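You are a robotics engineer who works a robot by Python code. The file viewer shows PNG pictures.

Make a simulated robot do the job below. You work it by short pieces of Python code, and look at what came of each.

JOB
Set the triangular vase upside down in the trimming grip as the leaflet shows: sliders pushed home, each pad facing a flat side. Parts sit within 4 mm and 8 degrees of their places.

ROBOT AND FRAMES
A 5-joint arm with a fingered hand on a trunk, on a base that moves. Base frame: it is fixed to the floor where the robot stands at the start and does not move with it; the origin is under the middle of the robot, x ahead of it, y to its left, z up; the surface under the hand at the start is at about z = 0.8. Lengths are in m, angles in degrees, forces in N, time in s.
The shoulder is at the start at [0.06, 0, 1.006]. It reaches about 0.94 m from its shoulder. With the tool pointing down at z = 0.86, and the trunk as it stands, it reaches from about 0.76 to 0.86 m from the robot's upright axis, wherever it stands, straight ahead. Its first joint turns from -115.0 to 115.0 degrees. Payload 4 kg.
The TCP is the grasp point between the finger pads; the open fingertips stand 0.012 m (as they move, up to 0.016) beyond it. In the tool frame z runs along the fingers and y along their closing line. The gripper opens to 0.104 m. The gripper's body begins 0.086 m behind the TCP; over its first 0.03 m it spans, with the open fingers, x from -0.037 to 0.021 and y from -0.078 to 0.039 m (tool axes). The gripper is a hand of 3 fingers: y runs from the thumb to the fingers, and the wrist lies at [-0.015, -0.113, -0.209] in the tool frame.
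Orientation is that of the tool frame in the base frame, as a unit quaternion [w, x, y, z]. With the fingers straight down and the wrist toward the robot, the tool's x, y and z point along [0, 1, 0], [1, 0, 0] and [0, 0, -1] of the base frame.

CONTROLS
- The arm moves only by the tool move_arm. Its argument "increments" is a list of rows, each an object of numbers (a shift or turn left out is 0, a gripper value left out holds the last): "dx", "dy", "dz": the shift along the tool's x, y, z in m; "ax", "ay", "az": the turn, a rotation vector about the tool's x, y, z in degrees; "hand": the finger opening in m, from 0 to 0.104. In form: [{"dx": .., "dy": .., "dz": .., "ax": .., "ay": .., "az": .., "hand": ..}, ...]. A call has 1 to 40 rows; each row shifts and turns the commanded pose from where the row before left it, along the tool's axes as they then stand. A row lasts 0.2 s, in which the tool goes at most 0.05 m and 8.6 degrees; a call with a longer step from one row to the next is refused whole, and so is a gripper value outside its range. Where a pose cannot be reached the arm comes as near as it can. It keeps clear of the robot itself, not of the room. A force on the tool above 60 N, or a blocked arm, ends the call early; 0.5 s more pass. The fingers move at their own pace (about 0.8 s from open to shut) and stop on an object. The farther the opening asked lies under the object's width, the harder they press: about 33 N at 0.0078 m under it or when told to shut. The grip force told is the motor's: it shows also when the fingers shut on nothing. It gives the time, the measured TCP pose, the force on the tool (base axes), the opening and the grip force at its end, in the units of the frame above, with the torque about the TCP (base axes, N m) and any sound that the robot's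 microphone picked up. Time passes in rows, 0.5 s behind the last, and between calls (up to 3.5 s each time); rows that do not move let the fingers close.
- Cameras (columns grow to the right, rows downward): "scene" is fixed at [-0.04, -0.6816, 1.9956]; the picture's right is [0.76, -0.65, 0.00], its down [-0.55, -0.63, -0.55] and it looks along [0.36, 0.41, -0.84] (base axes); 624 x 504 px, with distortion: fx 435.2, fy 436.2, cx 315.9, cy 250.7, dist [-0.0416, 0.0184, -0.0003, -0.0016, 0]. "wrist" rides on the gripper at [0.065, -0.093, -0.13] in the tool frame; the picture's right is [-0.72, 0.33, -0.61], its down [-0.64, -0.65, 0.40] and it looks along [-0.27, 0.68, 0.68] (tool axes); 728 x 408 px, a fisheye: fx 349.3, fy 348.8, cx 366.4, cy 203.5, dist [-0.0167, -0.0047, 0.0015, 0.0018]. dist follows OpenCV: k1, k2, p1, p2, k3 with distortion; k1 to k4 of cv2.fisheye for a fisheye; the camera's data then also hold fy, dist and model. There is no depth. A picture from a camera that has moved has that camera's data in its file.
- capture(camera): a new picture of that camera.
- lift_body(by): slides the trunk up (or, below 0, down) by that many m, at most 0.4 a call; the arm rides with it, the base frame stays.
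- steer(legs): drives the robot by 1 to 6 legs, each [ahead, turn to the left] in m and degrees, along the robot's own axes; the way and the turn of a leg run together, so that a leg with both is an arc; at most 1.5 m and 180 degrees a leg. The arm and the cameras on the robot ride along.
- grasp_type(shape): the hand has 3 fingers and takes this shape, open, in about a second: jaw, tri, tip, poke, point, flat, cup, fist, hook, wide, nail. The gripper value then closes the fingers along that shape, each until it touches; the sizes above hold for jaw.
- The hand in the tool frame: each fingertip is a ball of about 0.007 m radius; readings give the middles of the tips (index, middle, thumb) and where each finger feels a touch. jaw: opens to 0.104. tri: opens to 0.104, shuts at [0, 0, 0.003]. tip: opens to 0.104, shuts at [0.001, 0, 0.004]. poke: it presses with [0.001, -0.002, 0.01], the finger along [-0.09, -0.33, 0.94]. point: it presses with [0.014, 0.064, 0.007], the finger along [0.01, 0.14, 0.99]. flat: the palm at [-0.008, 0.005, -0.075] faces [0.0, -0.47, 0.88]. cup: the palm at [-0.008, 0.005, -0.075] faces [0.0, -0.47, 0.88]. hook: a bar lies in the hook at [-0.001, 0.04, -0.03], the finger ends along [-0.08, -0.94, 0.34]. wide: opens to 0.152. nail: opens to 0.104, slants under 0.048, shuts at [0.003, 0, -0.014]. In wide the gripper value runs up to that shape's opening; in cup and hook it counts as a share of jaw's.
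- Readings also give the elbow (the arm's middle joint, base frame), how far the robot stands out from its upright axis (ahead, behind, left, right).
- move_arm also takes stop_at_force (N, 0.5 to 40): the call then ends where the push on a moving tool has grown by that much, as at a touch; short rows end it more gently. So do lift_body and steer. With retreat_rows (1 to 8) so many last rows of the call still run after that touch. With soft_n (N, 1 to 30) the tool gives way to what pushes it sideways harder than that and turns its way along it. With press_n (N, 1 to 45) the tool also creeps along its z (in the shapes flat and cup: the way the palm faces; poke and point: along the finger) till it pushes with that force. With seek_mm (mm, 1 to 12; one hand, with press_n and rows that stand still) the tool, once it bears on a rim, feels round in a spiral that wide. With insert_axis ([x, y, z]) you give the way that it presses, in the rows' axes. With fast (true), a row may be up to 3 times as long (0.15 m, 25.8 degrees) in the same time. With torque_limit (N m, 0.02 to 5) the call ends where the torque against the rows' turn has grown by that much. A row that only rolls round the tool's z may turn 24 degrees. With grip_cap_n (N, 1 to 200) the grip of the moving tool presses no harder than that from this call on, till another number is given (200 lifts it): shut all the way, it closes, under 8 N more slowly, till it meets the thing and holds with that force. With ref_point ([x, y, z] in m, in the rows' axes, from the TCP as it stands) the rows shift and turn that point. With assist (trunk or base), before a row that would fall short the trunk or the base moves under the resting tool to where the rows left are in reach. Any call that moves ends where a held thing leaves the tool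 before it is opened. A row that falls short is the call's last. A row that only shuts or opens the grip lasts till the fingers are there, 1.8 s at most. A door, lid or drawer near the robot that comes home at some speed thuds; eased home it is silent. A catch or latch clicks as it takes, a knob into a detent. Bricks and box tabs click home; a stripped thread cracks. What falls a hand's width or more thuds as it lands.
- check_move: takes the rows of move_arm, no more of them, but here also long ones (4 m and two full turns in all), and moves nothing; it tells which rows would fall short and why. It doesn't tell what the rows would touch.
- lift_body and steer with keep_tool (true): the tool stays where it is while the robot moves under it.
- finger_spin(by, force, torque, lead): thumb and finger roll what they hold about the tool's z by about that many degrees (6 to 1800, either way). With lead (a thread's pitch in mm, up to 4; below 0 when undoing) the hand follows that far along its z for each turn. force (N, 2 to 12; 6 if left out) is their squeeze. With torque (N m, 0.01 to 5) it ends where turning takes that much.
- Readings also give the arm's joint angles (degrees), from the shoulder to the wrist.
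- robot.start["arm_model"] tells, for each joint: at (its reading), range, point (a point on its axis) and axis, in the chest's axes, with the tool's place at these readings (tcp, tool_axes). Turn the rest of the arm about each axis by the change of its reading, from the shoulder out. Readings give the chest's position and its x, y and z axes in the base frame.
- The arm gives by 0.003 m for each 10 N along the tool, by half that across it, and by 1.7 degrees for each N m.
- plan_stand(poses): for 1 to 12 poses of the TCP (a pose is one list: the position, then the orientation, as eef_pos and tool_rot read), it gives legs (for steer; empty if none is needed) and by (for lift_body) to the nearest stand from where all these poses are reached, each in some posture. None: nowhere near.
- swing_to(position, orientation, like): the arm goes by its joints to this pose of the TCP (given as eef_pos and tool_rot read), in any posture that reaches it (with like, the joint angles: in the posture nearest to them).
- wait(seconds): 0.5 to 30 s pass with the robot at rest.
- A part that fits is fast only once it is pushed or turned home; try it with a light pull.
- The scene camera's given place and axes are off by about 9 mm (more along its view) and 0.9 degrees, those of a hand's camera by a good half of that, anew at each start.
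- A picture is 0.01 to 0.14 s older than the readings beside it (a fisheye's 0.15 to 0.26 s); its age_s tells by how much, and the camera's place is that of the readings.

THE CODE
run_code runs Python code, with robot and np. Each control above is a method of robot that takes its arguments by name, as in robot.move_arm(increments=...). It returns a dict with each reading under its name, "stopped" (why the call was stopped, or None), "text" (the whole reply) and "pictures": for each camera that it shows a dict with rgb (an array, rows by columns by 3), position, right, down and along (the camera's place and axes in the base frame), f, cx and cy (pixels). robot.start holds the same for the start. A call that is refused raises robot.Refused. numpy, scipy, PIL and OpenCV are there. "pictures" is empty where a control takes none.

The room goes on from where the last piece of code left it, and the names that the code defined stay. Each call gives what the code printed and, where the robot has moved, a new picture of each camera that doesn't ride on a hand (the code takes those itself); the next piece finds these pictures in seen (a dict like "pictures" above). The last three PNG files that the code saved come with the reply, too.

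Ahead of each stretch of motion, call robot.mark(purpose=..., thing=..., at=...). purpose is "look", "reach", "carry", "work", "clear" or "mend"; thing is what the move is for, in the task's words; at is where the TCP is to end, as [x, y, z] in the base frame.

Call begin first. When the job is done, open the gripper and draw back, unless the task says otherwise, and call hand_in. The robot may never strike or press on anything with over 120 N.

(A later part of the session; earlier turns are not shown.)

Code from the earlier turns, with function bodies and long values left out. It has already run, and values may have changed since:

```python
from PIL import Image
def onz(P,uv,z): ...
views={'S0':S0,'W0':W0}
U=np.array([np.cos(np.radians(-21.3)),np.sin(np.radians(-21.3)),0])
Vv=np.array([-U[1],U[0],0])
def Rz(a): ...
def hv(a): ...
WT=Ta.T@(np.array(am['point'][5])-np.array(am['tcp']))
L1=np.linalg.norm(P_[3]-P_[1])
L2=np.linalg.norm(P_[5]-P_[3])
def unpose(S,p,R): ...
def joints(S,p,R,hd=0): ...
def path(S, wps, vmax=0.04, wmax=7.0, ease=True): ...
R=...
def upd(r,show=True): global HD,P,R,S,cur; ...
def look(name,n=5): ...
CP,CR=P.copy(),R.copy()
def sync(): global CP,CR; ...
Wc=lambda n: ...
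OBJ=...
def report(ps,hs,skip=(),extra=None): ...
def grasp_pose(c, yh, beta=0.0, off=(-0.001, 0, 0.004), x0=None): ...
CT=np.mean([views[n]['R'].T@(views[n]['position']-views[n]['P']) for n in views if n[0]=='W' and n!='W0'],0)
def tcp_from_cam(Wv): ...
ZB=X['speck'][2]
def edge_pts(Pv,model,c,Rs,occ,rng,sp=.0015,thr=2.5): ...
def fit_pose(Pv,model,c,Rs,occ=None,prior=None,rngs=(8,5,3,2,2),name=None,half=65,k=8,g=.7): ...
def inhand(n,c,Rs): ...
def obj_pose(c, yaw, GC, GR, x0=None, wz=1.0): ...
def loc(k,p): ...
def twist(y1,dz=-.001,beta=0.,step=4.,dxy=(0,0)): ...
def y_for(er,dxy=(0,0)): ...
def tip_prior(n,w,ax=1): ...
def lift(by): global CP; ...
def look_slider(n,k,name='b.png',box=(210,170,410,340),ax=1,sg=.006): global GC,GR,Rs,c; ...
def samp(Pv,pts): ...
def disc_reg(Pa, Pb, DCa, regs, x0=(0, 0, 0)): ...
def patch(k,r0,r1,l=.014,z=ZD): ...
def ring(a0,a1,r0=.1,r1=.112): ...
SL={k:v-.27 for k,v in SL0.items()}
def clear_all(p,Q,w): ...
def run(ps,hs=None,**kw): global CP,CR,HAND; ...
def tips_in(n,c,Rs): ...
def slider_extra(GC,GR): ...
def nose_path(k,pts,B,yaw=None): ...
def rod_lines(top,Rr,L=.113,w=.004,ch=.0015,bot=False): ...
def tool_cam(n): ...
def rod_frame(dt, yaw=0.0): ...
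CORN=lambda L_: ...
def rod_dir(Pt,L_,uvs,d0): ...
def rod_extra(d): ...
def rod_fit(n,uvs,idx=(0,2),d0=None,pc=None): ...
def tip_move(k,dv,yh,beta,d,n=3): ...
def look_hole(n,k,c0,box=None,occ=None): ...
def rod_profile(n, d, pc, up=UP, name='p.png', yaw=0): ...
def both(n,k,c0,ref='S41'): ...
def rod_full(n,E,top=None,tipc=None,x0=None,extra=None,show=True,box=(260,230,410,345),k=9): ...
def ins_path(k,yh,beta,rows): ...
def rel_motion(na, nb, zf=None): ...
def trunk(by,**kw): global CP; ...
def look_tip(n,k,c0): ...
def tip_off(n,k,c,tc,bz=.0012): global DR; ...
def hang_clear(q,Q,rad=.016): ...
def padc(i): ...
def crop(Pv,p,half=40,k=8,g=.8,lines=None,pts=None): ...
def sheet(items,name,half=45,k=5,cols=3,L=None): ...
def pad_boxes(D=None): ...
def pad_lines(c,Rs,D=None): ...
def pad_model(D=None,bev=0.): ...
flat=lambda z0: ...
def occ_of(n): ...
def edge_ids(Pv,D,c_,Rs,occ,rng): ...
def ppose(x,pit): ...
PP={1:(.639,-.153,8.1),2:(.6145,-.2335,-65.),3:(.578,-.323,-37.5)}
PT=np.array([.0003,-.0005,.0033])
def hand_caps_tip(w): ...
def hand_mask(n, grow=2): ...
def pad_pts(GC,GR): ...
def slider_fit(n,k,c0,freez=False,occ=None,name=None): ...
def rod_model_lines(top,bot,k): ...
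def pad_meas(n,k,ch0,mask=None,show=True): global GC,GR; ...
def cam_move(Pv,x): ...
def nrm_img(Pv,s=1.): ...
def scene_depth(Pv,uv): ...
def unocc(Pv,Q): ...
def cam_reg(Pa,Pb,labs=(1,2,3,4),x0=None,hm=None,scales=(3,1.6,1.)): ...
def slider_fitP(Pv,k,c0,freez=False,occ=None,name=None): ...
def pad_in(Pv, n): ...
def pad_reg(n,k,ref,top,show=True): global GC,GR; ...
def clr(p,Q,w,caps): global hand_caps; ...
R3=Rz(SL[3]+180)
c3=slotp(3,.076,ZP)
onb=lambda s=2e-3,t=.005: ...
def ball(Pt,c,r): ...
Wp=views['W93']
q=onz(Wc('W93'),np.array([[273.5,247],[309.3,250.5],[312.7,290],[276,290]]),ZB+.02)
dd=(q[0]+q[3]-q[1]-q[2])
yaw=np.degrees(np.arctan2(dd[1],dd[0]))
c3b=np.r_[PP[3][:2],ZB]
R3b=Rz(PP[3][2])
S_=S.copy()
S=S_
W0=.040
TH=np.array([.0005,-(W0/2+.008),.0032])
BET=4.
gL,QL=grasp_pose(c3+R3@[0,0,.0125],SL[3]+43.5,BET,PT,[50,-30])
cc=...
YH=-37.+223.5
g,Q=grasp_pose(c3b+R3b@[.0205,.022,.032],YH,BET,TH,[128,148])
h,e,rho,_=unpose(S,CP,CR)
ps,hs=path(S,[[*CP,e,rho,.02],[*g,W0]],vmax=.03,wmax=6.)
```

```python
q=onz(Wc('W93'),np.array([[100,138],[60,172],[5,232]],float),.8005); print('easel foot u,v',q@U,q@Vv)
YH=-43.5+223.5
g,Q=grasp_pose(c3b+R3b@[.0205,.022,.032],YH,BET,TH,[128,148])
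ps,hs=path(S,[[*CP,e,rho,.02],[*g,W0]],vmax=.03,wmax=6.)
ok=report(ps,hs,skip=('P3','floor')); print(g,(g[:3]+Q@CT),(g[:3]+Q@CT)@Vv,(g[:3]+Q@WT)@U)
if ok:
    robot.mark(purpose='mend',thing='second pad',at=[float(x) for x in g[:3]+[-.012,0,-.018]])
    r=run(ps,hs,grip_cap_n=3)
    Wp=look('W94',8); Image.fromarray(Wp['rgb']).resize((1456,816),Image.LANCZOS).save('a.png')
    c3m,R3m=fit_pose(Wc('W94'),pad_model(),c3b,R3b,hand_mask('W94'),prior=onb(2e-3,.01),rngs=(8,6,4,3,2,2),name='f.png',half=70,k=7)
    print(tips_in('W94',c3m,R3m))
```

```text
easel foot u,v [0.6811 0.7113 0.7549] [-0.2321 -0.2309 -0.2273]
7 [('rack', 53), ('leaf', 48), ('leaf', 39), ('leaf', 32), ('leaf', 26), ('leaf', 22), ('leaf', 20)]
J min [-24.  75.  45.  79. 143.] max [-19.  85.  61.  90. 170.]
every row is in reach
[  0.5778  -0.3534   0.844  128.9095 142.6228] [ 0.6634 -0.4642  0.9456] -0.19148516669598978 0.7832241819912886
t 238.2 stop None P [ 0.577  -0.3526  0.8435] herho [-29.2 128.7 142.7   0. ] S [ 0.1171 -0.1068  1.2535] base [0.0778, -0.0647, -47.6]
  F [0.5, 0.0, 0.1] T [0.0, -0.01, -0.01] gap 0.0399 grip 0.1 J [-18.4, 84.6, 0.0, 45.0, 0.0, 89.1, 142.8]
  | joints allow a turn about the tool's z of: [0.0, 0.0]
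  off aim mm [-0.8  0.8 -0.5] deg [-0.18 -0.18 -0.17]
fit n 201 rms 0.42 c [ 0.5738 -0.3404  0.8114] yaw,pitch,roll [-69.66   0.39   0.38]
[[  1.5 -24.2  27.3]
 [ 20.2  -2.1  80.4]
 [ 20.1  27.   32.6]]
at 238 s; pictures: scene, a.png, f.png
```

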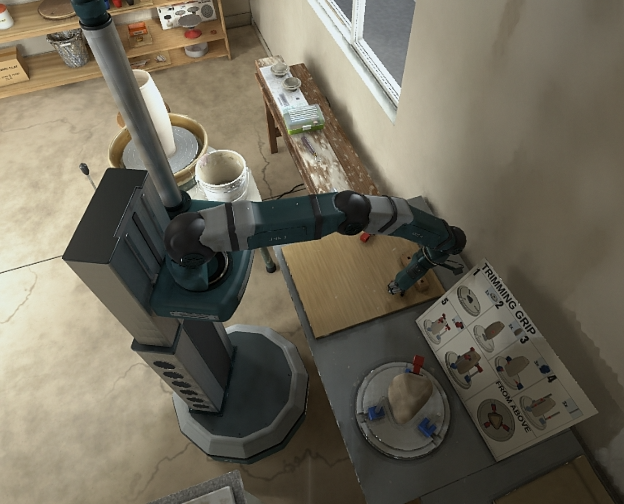

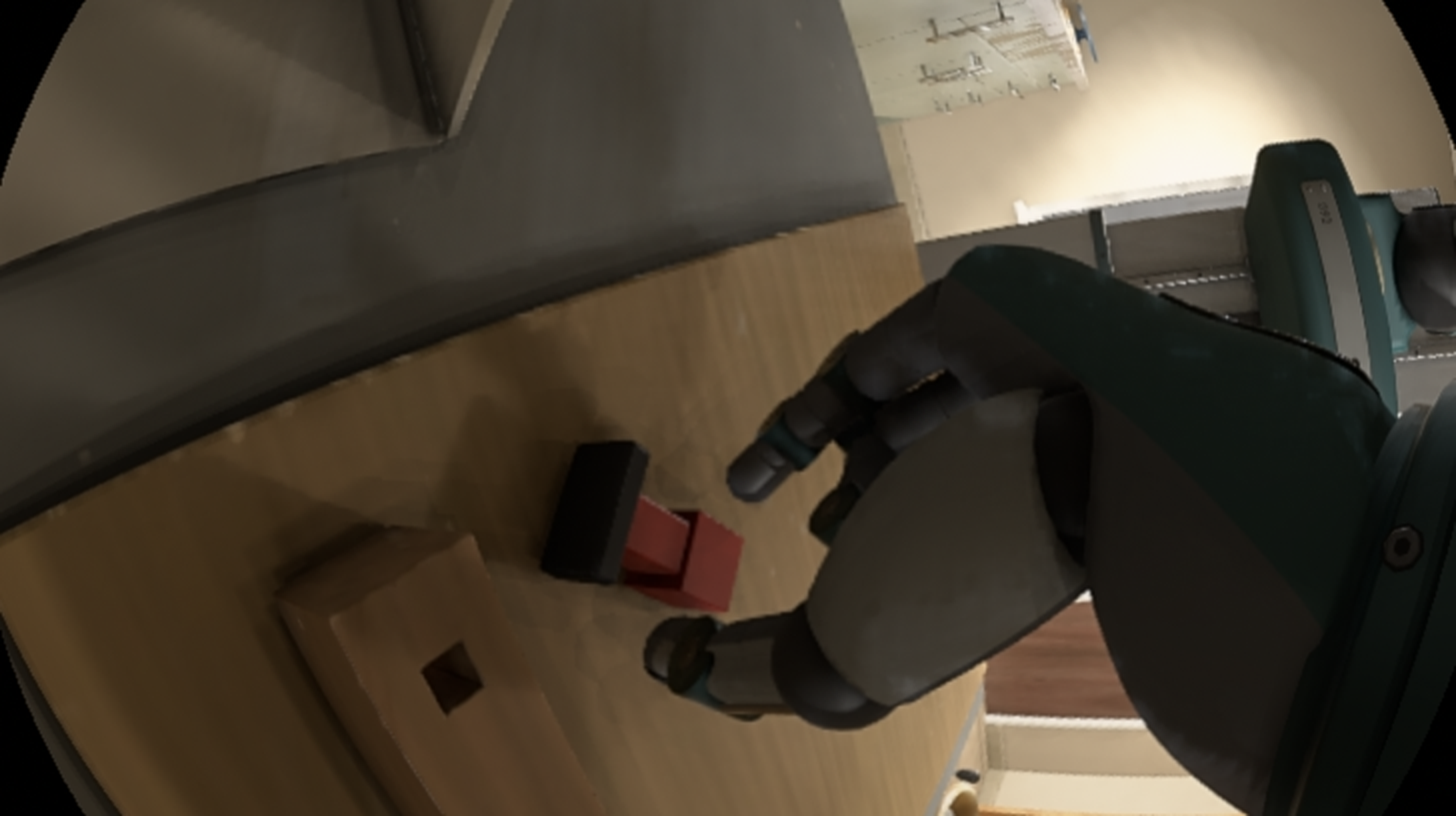

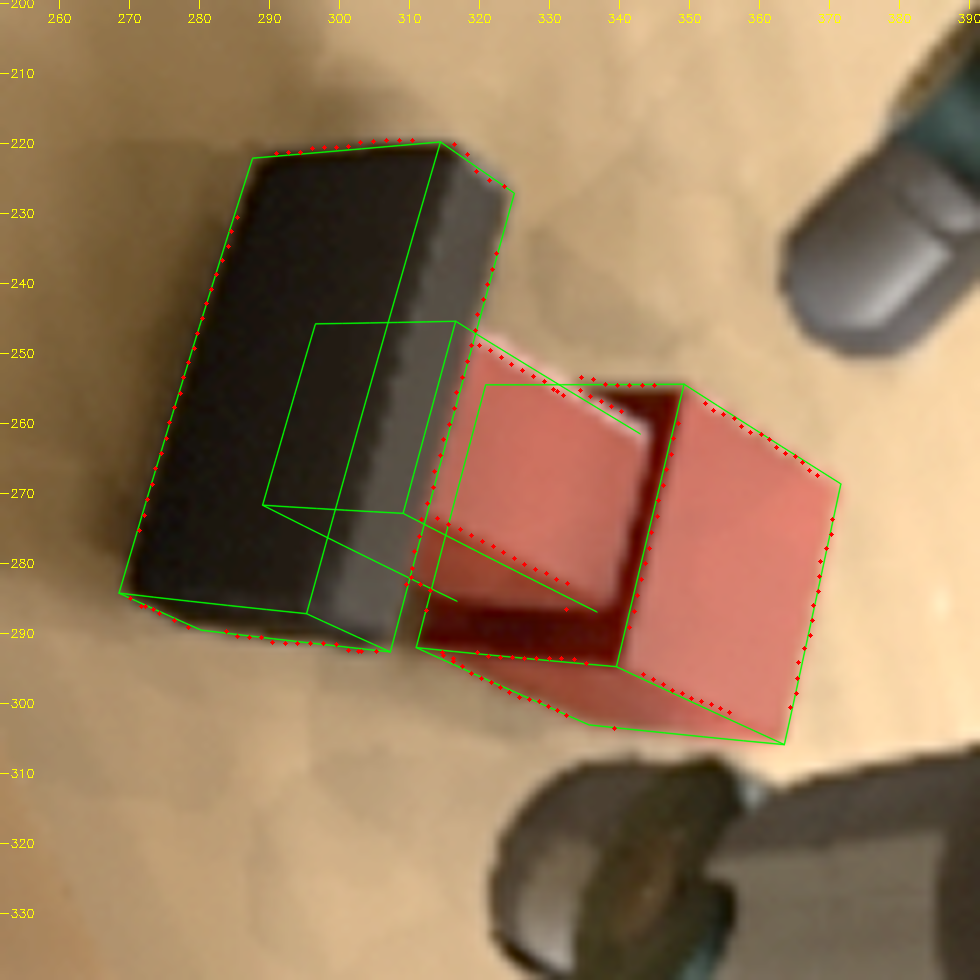

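```python
def lin_path(ds):
    h,e,rho,_=unpose(S,CP,CR); y0=np.degrees(np.arctan2(CR[1,1],CR[0,1])); b0=np.degrees(np.arcsin(-CR[2,1])); c0=CP+CR@PT; x=[e,rho%360 if e>90 else rho]; out=[]
    for d in ds:
        g,Q=grasp_pose(c0+d,y0,b0,PT,x); x=g[3:]; out.append((g[:3],Q))
    return out
t0=np.array([20.6,27,32.6])
way=[(20.4,26,28),(20,24,20),(19.6,21,15),(18.8,17.8,13.8),(17.3,15,13.8),(14.7,13.3,13.8),(12,11.7,13.8),(10,10.7,13.8)]
ps=lin_path([R3m@((np.array(w_)-t0)*1e-3) for w_ in way])
ok=report(ps,[W0]*len(ps),skip=('P3',))
r=run(ps,stop_at_force=4)
look('W95',8)
best=None
for dy_ in(10,16,22):
    Rg=Rz(-70+dy_); p_,Q_=tcp_from_cam(views['W95']); th=p_+Q_@views['W95']['tips'][2]; cg=th-Rg@[.0165,.0148,0]; cg[2]=ZB
    c3m,R3m=fit_pose(Wc('W95'),pad_model(),cg,Rg,hand_mask('W95'),prior=onb(2e-3,.01),rngs=(8,6,4,3,2,2),name='f.png',half=70,k=7)
print(tips_in('W95',c3m,R3m))
```

```text
8 [('floor', 16), ('floor', 8), ('floor', 3), ('floor', 2), ('floor', 2), ('floor', 2), ('floor', 2), ('floor', 2)]
J min [-18.  85.  42.  86. 141.] max [-18.  88.  49.  90. 142.]
every row is in reach
t 240.5 stop stopped in row 8: the force on the tool changed by as much as was asked; the commanded pose now lies on the row's line, as far along as the tool got P [ 0.5635 -0.3508  0.8258] herho [-29.8 129.3 141.4  -0. ] S [ 0.117  -0.1066  1.2535] base [0.0777, -0.0647, -47.6]
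  F [0.5, 0.5, 3.3] T [-0.01, 0.11, -0.04] gap 0.0414 grip 0.1 J [-17.7, 85.3, 0.0, 47.2, 0.0, 86.8, 141.5]
  | touch: [[0.0021, 0.03, 0.0118], -, -]
  | joints allow a turn about the tool's z of: [0.0, 0.0]
  | stopped in row 8: the force on the tool changed by as much as was asked; the commanded pose now lies on the row's line, as far along as the tool got
  off aim mm [ 4.6 -1.8  0.7] deg [ 0.07 -0.01  0.17]
fit n 136 rms 0.46 c [ 0.5704 -0.3393  0.8114] yaw,pitch,roll [-62.35   0.13  -0.07]
fit n 66 rms 0.55 c [ 0.5787 -0.3495  0.8184] yaw,pitch,roll [-55.73   0.57  -0.22]
fit n 66 rms 0.55 c [ 0.5789 -0.3497  0.8186] yaw,pitch,roll [-55.71   0.56  -0.21]
[[-23.5 -31.9   0.9]
 [  1.5 -14.8  54. ]
 [  7.4  14.    7.3]]
at 241 s; pictures: scene, f.png
```

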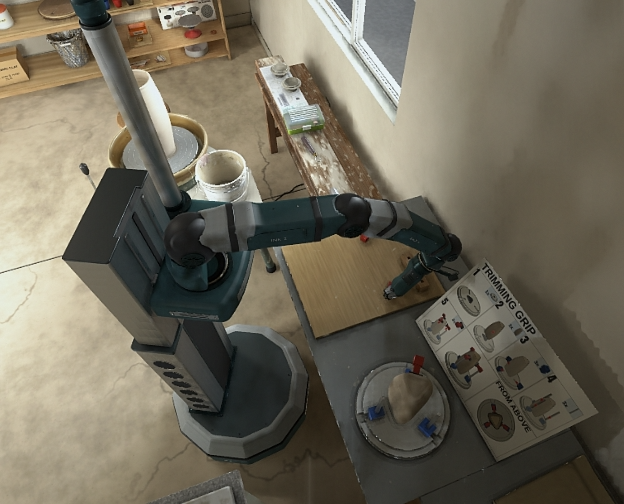

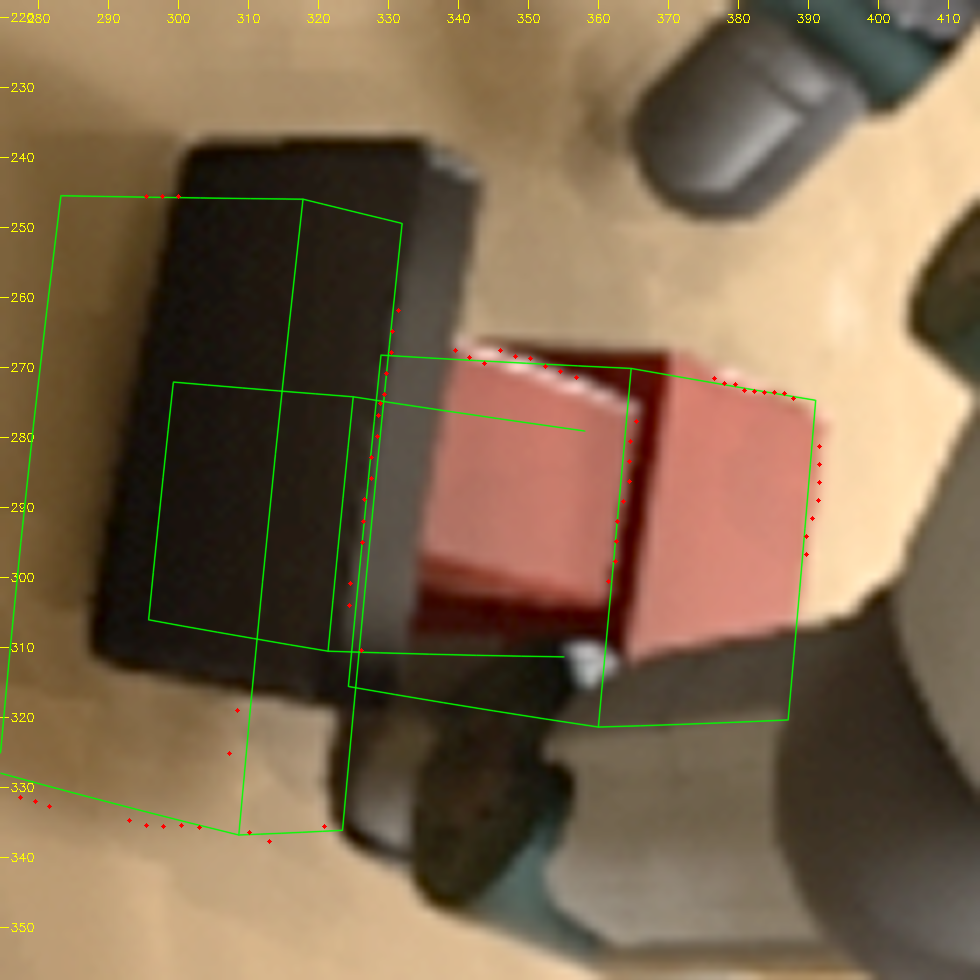

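```python
c3m,R3m=fit_pose(Wc('W95'),pad_model(),np.array([.5704,-.3393,.8114]),Rz(-62.35),hand_mask('W95'),prior=onb(2e-3,.01),rngs=(5,4,3,2,2),name='f.png',half=70,k=7)
print(tips_in('W95',c3m,R3m)); print(np.degrees(np.arctan2(R[1,1],R[0,1])),np.degrees(np.arcsin(-R[2,1])))
Image.fromarray(views['W95']['rgb']).resize((1456,816),Image.LANCZOS).save('a.png')
```

```text
fit n 137 rms 0.46 c [ 0.5704 -0.3393  0.8114] yaw,pitch,roll [-62.35   0.13  -0.08]
[[ -6.5 -31.8   8.3]
 [ 16.7 -11.6  61.2]
 [ 18.9  17.5  14.4]]
-179.83455879736013 4.006777866100618
at 241 s; pictures: f.png, a.png
```

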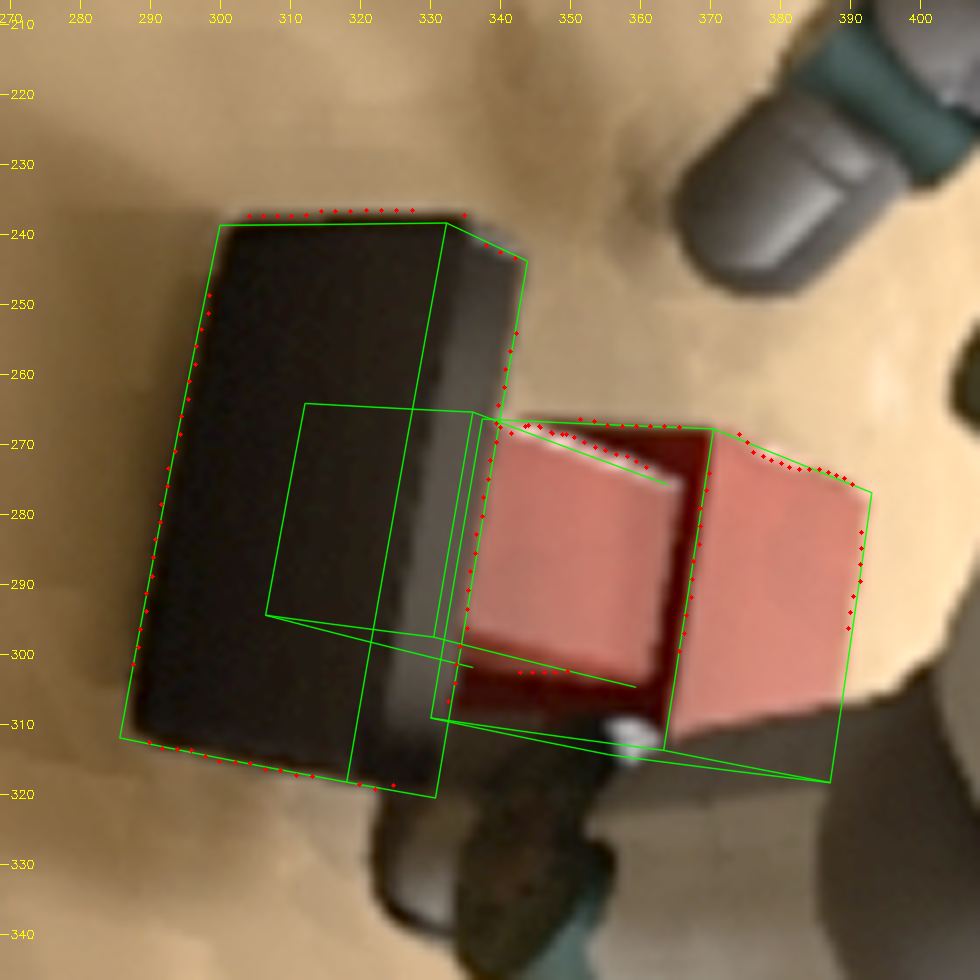

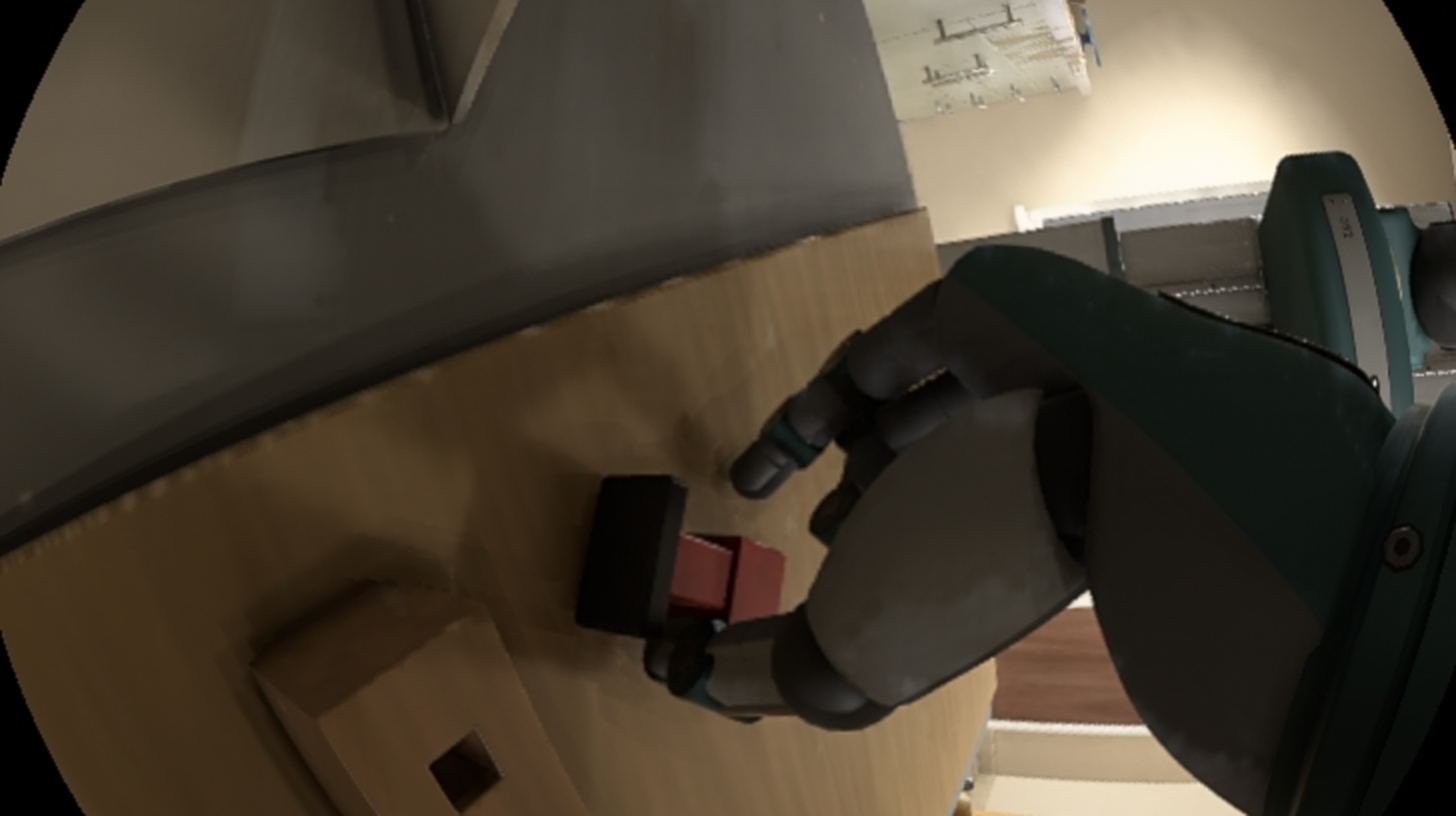

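```python
def lin_path(ds,y1=None,b1=None):
    h,e,rho,_=unpose(S,CP,CR); y0=np.degrees(np.arctan2(CR[1,1],CR[0,1])); b0=np.degrees(np.arcsin(-CR[2,1])); c0=CP+CR@PT; x=[e,rho]; out=[]
    y1=y0 if y1 is None else y0+(y1-y0+180)%360-180; b1=b0 if b1 is None else b1
    for i,d in enumerate(ds):
        f=min(1,(i+1)/max(1,len(ds)/2)); g,Q=grasp_pose(c0+d,y0+(y1-y0)*f,b0+(b1-b0)*f,PT,x); x=g[3:]; out.append((g[:3],Q))
    return out
BET=2.5
way=[(-.6,-1.2,2.0),(-1.8,-3,2.2),(-3.8,-4.4,2.2),(-5.8,-6,2.2),(-7.6,-7.6,2.2)]
ps=lin_path([R3m@(np.array(w_)*1e-3) for w_ in way],180.,BET)
r=run(ps,stop_at_force=4)
def refit(n,c,Rs,turns=(0,),s=2e-3,t=.01,name='f.png'):
    # try a few starts that keep the shoulder at the thumb, keep the one with most edge points
    p_,Q_=tcp_from_cam(views[n]); th=p_+Q_@views[n]['tips'][2]; best=None; oc=hand_mask(n)
    import io,contextlib
    for dy_ in turns:
      for tx,ty in((.0168,.0152),(.0185,.017),(.015,.017)):
        Rg=Rz(dy_)@Rs; cg=th-Rg@[tx,ty,0]; cg[2]=c[2]
        with contextlib.redirect_stdout(io.StringIO()): c_,R_=fit_pose(Wc(n),pad_model(),cg,Rg,oc,prior=onb(s,t),rngs=(6,4,3,2))
        k_=len(edge_pts(Wc(n),pad_model(),c_,R_,oc,1.)[0])
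        if best is None or k_>best[0]: best=(k_,c_,R_)
    c_,R_=fit_pose(Wc(n),pad_model(),best[1],best[2],oc,prior=onb(s,t),rngs=(2,2),name=name,half=70,k=7); print(tips_in(n,c_,R_)); return c_,R_
look('W96',8); c3m,R3m=refit('W96',c3m,R3m,(6,11,16))
```

```text
t 241.9 stop None P [ 0.5518 -0.349   0.8254] herho [-30.3 130.8 141.   -0.2] S [ 0.1172 -0.1068  1.2535] base [0.0778, -0.0647, -47.6]
  F [-0.4, -0.2, -0.7] T [-0.01, 0.0, 0.01] gap 0.0406 grip 0.1 J [-17.3, 84.5, 0.0, 49.5, 0.0, 86.8, 141.1]
  | joints allow a turn about the tool's z of: [0.0, 0.0]
  off aim mm [-1.5 -1.3 -2.6] deg [-0.26 -0.33  0.04]
fit n 116 rms 0.33 c [ 0.5593 -0.3366  0.8111] yaw,pitch,roll [-58.32   0.18  -0.03]
[[-10.  -32.1  10.3]
 [ 15.9 -13.9  61.9]
 [ 19.1  14.6  14.7]]
at 242 s; pictures: scene, f.png
```

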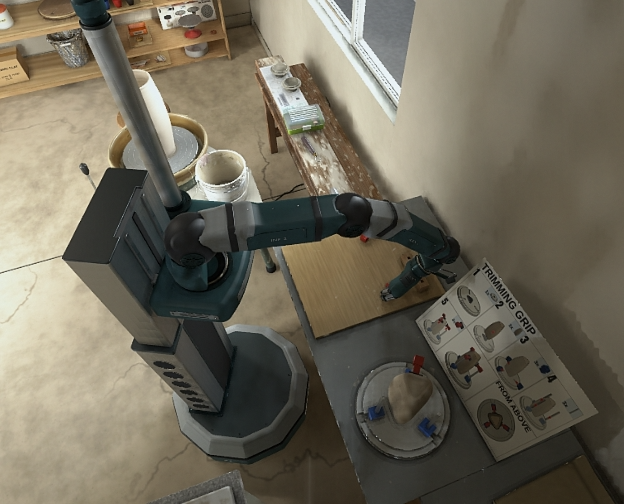

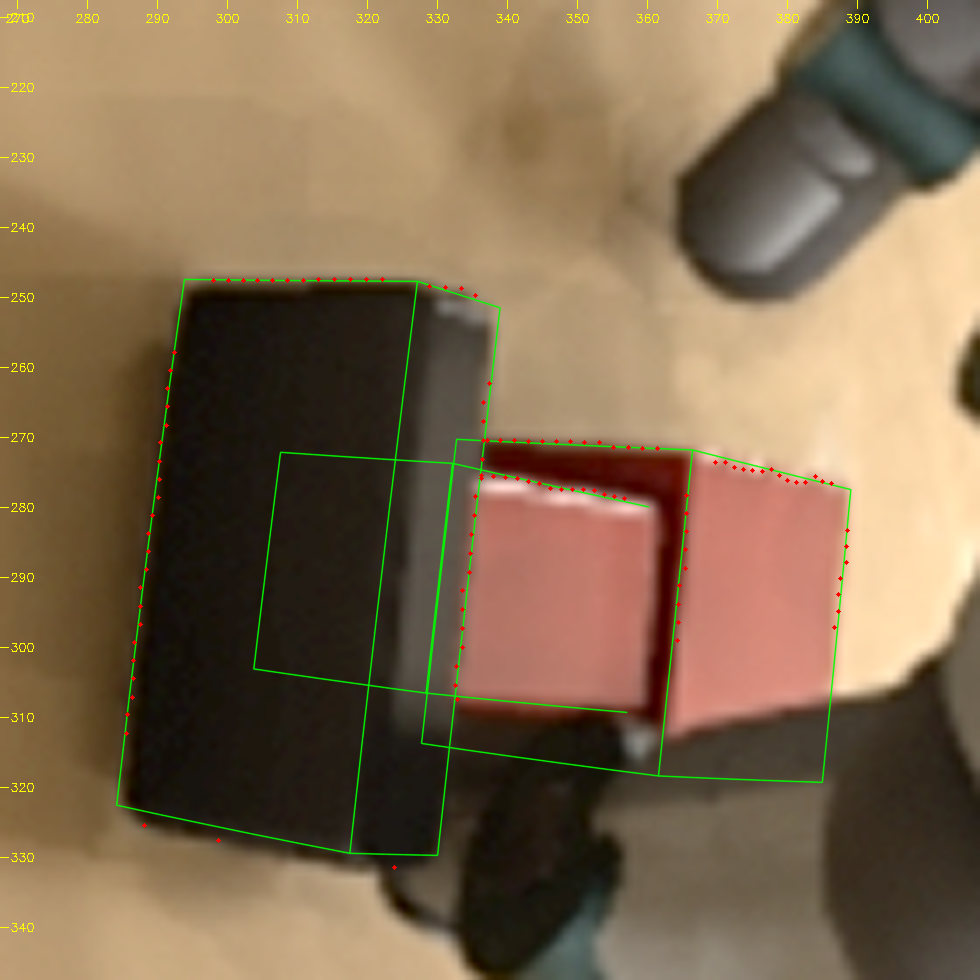

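```python
way=[(-2,.1,.2),(-4.3,-.4,.2),(-6.6,-1.1,.2),(-8.6,-2.,.2)]
ps=lin_path([R3m@(np.array(w_)*1e-3) for w_ in way],180.,BET)
r=run(ps,stop_at_force=4)
look('W97',8); c3m,R3m=refit('W97',c3m,R3m,(4,9,14))
```

```text
t 243.1 stop None P [ 0.5446 -0.3424  0.8277] herho [-30.1 130.8 141.2  -0. ] S [ 0.1171 -0.1068  1.2535] base [0.0778, -0.0647, -47.6]
  F [0.3, -0.1, 0.1] T [0.03, 0.04, -0.04] gap 0.0406 grip 0.2 J [-17.6, 82.6, 0.0, 53.7, 0.0, 84.5, 141.2]
  | joints allow a turn about the tool's z of: [0.0, 0.0]
  off aim mm [-2.5 -1.  -0.6] deg [ 0.07 -0.33  0.06]
fit n 146 rms 0.39 c [ 0.5509 -0.3358  0.8127] yaw,pitch,roll [-49.22  -0.77   0.12]
[[-18.6 -26.1  10.2]
 [ 10.5 -12.   61.4]
 [ 17.4  15.5  14. ]]
at 243 s; pictures: scene, f.png
```

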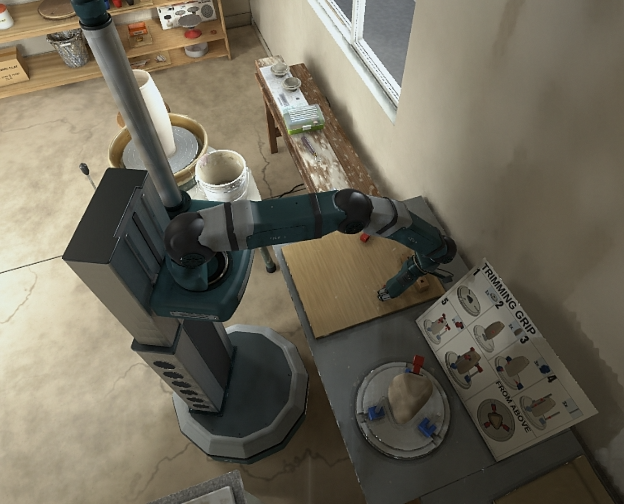

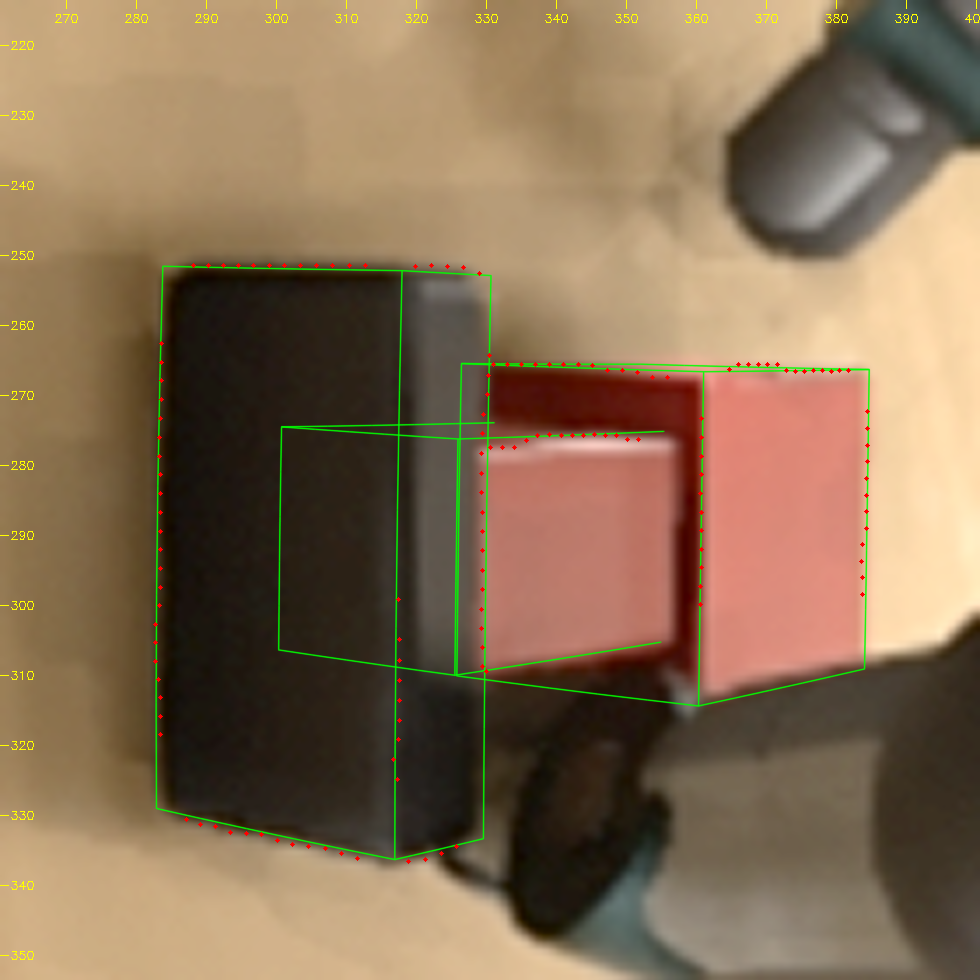

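```python
gL,QL=grasp_pose(c3+R3@[0,0,.0125],SL[3]+43,BET,PT,[50,-30]); print(gL,clr(gL[:3],QL,.03,hand_caps_tip))
for ph in(-50,-48,-46,-44,-42):
    cc=np.r_[c3m[:2],ZB]+[-.003,0,0]; g,Q=grasp_pose(cc+[0,0,.0125],ph+223,BET,PT,[128,148]); print(ph,g[3:].round(1),obj_pose(c3,SL[3]+180,Q.T@(cc-g[:3]),Q.T@Rz(ph),gL[3:])[2].round(1))
p_,Q_=tcp_from_cam(views['W97']); print('y heading',np.degrees(np.arctan2(Q_[1,1],Q_[0,1])),views['W97']['tips'])
```

```text
[  0.3288  -0.6866   0.9789  51.4304 -30.9601] (np.float64(6.7), array([ 0.   , -0.031, -0.05 ]))
-50 [127.6 152.8] [-0.5  1.4 -1. ]
-48 [128.3 149.9] [-0.1  0.3 -0.2]
-46 [129.2 146.9] [ 0.3 -0.8  0.6]
-44 [130.2 143.8] [ 0.7 -1.9  1.6]
-42 [131.3 140.7] [ 1.1 -3.   2.6]
y heading -179.86261060270107 [[ 0.      0.0272  0.004 ]
 [-0.0091 -0.0045 -0.0468]
 [-0.0005 -0.0279  0.0024]]
at 243 s; pictures: none, as the robot has not moved
```

```python
ps=lin_path([R3m@np.array([-.0004,.0003,0]),R3m@np.array([-.0008,.0007,0])],179.,BET)
r=run(ps,[.034,.034])
look('W98',8); c3m,R3m=refit('W98',c3m,R3m,(0,3,6))
def corner_off(n,c,Rs):
    T=tips_in(n,c,Rs); a,b=T[2,:2],T[0,:2]; u=(b-a)/np.linalg.norm(b-a); v=np.array([-11,-11])-b
    print('line deg %.1f'%np.degrees(np.arctan2(-u[1],-u[0])),'corner from index: ahead %.1f lateral %.1f'%(-v@u,u[0]*v[1]-u[1]*v[0]))
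corner_off('W98',c3m,R3m)
```

```text
t 243.9 stop None P [ 0.546  -0.3412  0.8263] herho [-29.7 130.7 143.4  -0.1] S [ 0.1173 -0.1068  1.2535] base [0.0778, -0.0647, -47.6]
  F [0.0, 0.0, 0.7] T [0.01, 0.0, 0.02] gap 0.0339 grip 0.2 J [-17.9, 82.3, 0.0, 54.3, 0.0, 84.0, 143.5]
  | joints allow a turn about the tool's z of: [0.0, 0.0]
  off aim mm [-1.1 -1.  -2. ] deg [-0.03  0.32 -0.1 ]
fit n 136 rms 0.31 c [ 0.5481 -0.3365  0.8118] yaw,pitch,roll [-44.06  -0.14   0.29]
[[-17.4 -18.4  10.5]
 [  9.5  -8.8  63. ]
 [ 18.5  14.   13.4]]
line deg 42.1 corner from index: ahead 9.7 lateral -1.2
at 244 s; pictures: scene, f.png
```

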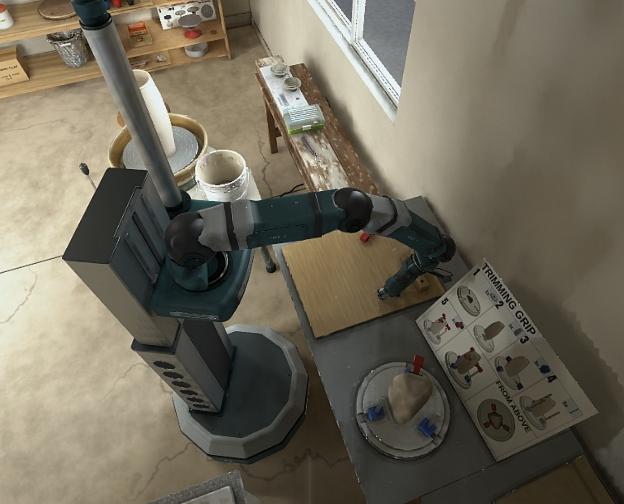

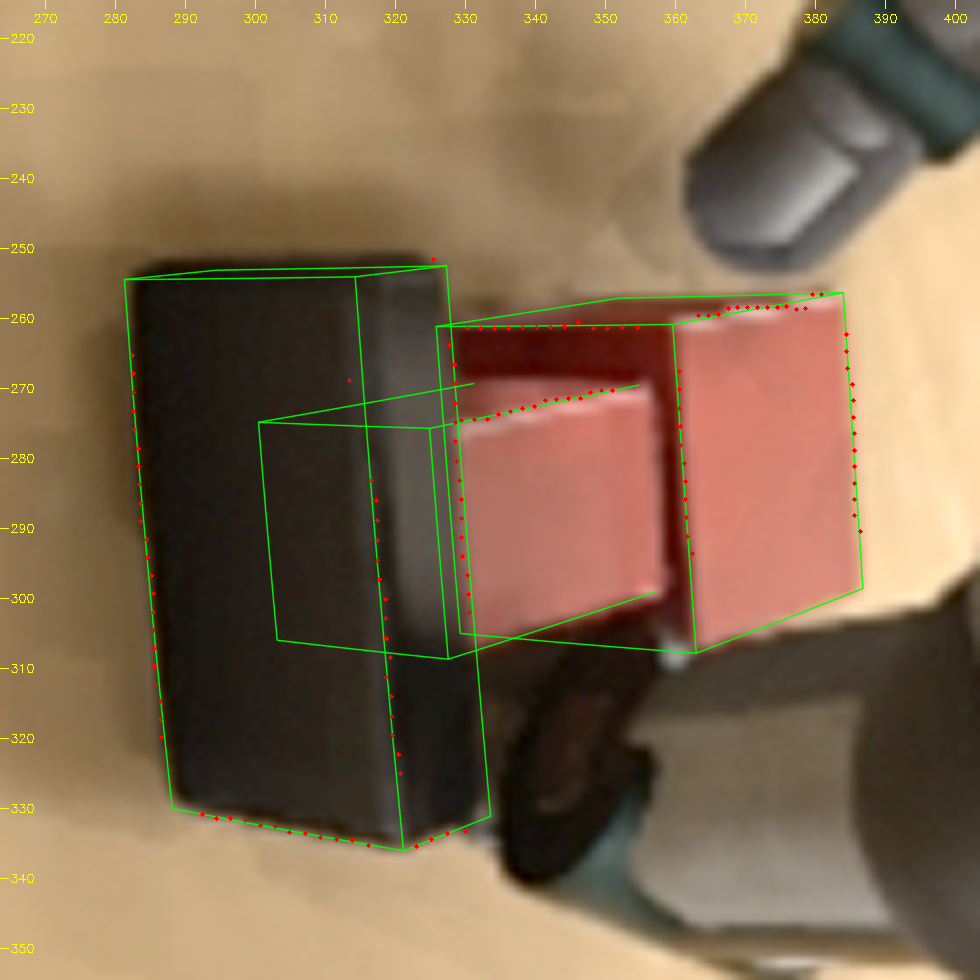

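```python
c_,R_=fit_pose(Wc('W98'),pad_model(),c3m,Rz(-45.5),hand_mask('W98'),prior=onb(2e-3,.01),rngs=(4,3,3,2)); corner_off('W98',c_,R_)
r=run([(CP,CR)],[0.],grip_cap_n=3)
look('W99',8); c3m,R3m=refit('W99',c3m,R3m,(-2,0,2)); corner_off('W99',c3m,R3m); print(views['W99']['tips'])
```

```text
fit n 142 rms 0.39 c [ 0.5484 -0.3367  0.812 ] yaw,pitch,roll [-44.37  -0.23   0.34]
line deg 42.4 corner from index: ahead 9.9 lateral -1.1
t 244.8 stop None P [ 0.546  -0.3411  0.8262] herho [-29.6 130.7 143.4  -0.1] S [ 0.1173 -0.1068  1.2535] base [0.0778, -0.0647, -47.6]
  F [0.5, -0.6, -0.3] T [-0.01, 0.02, -0.01] gap 0.0279 grip 3.8 J [-17.9, 82.3, 0.0, 54.3, 0.0, 84.0, 143.5]
  | mean force: [0.43, -0.05, 0.11]
  | touch: [[0.0005, 0.0159, 0.0047], -, [0.0003, -0.0163, 0.0017]]
  | joints allow a turn about the tool's z of: [0.0, 0.0]
  off aim mm [-1.1 -0.9 -2.1] deg [-0.03  0.32 -0.1 ]
fit n 153 rms 0.31 c [ 0.5462 -0.3369  0.8118] yaw,pitch,roll [-42.14  -0.16   0.32]
[[-14.3 -14.1  10.4]
 [ 11.4  -8.7  65. ]
 [ 17.9  13.5  13.2]]
line deg 40.6 corner from index: ahead 4.5 lateral -0.2
[[ 0.0003  0.0209  0.0044]
 [-0.0086 -0.0038 -0.0501]
 [ 0.0001 -0.0216  0.003 ]]
at 245 s; pictures: scene, f.png
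```

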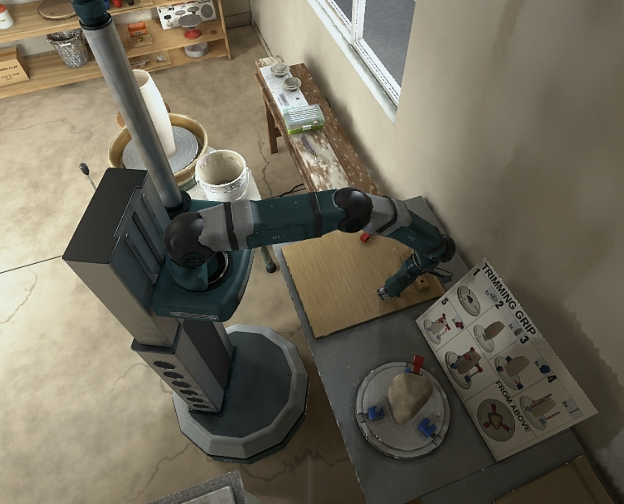

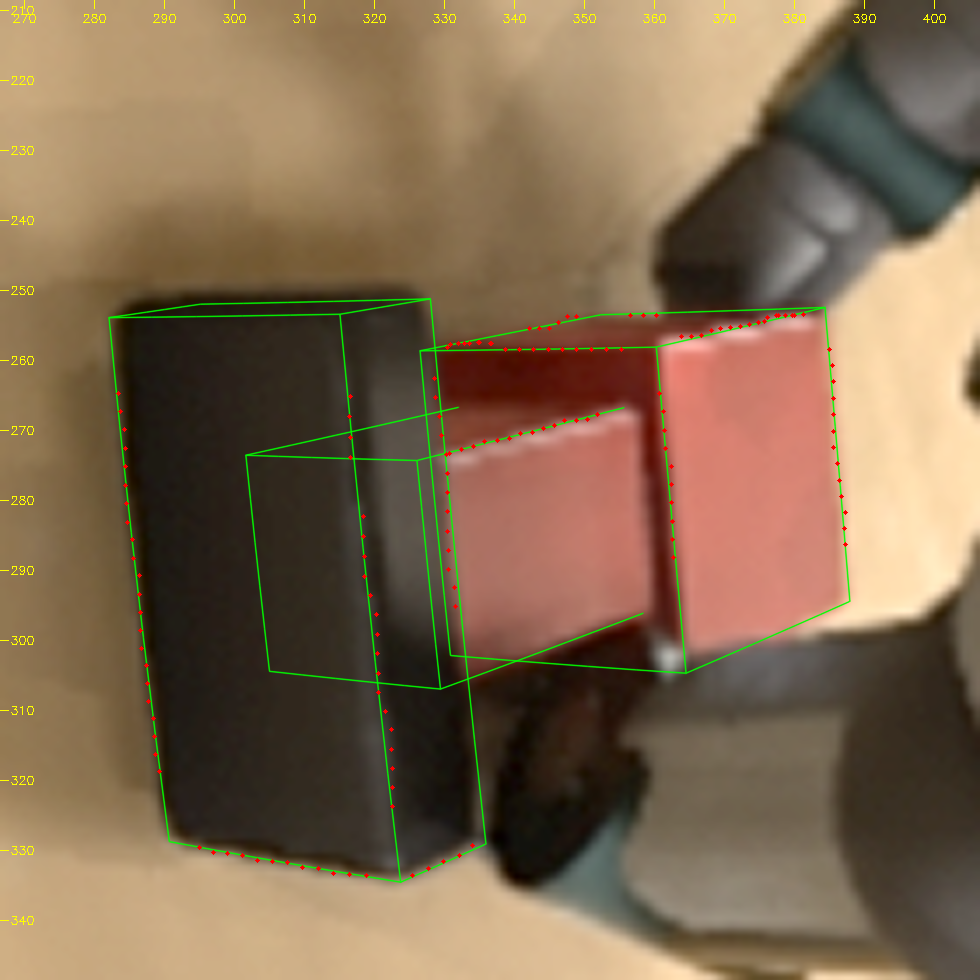

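```python
r=run([(CP,CR)]*2,[0.,0.],grip_cap_n=12)
look('W100',8); c3m,R3m=fit_pose(Wc('W100'),pad_model(),c3m,R3m,hand_mask('W100'),prior=onb(2e-3,.03),rngs=(6,4,3,3,2),name='f.png',half=70,k=7); print(tips_in('W100',c3m,R3m)); corner_off('W100',c3m,R3m)
GC,GR=inhand('W100',c3m,R3m); gp,Qp,err=obj_pose(c3,SL[3]+180,GC,GR,[52,-31]); print(GC,gp,err,clr(gp[:3],Qp,.03,hand_caps_tip))
```

```text
t 245.7 stop None P [ 0.5459 -0.3412  0.8262] herho [-29.7 130.7 143.4  -0.1] S [ 0.1172 -0.1068  1.2535] base [0.0778, -0.0647, -47.6]
  F [0.9, 0.0, 0.5] T [0.02, 0.01, 0.0] gap 0.0104 grip 0.0 J [-17.9, 82.3, 0.0, 54.3, 0.0, 84.0, 143.5]
  | mean force: [0.01, -0.21, 0.14]
  | joints allow a turn about the tool's z of: [0.0, 0.0]
  off aim mm [-1.2 -1.  -2.1] deg [-0.03  0.32 -0.1 ]
fit n 59 rms 0.51 c [ 0.548  -0.3354  0.8099] yaw,pitch,roll [-42.38  -1.49   0.7 ]
[[ -3.5  -8.6  13.8]
 [ 12.4 -10.4  68.4]
 [  9.    1.9  15.5]]
line deg 40.0 corner from index: ahead -7.3 lateral -3.0
[ 0.0028 -0.0006  0.0175] [  0.3305  -0.6845   0.9806  47.9365 -31.5827] [ 1.0544 -2.7766  2.422 ] (np.float64(1.9), array([ 0.   , -0.031, -0.05 ]))
at 246 s; pictures: scene, f.png
```

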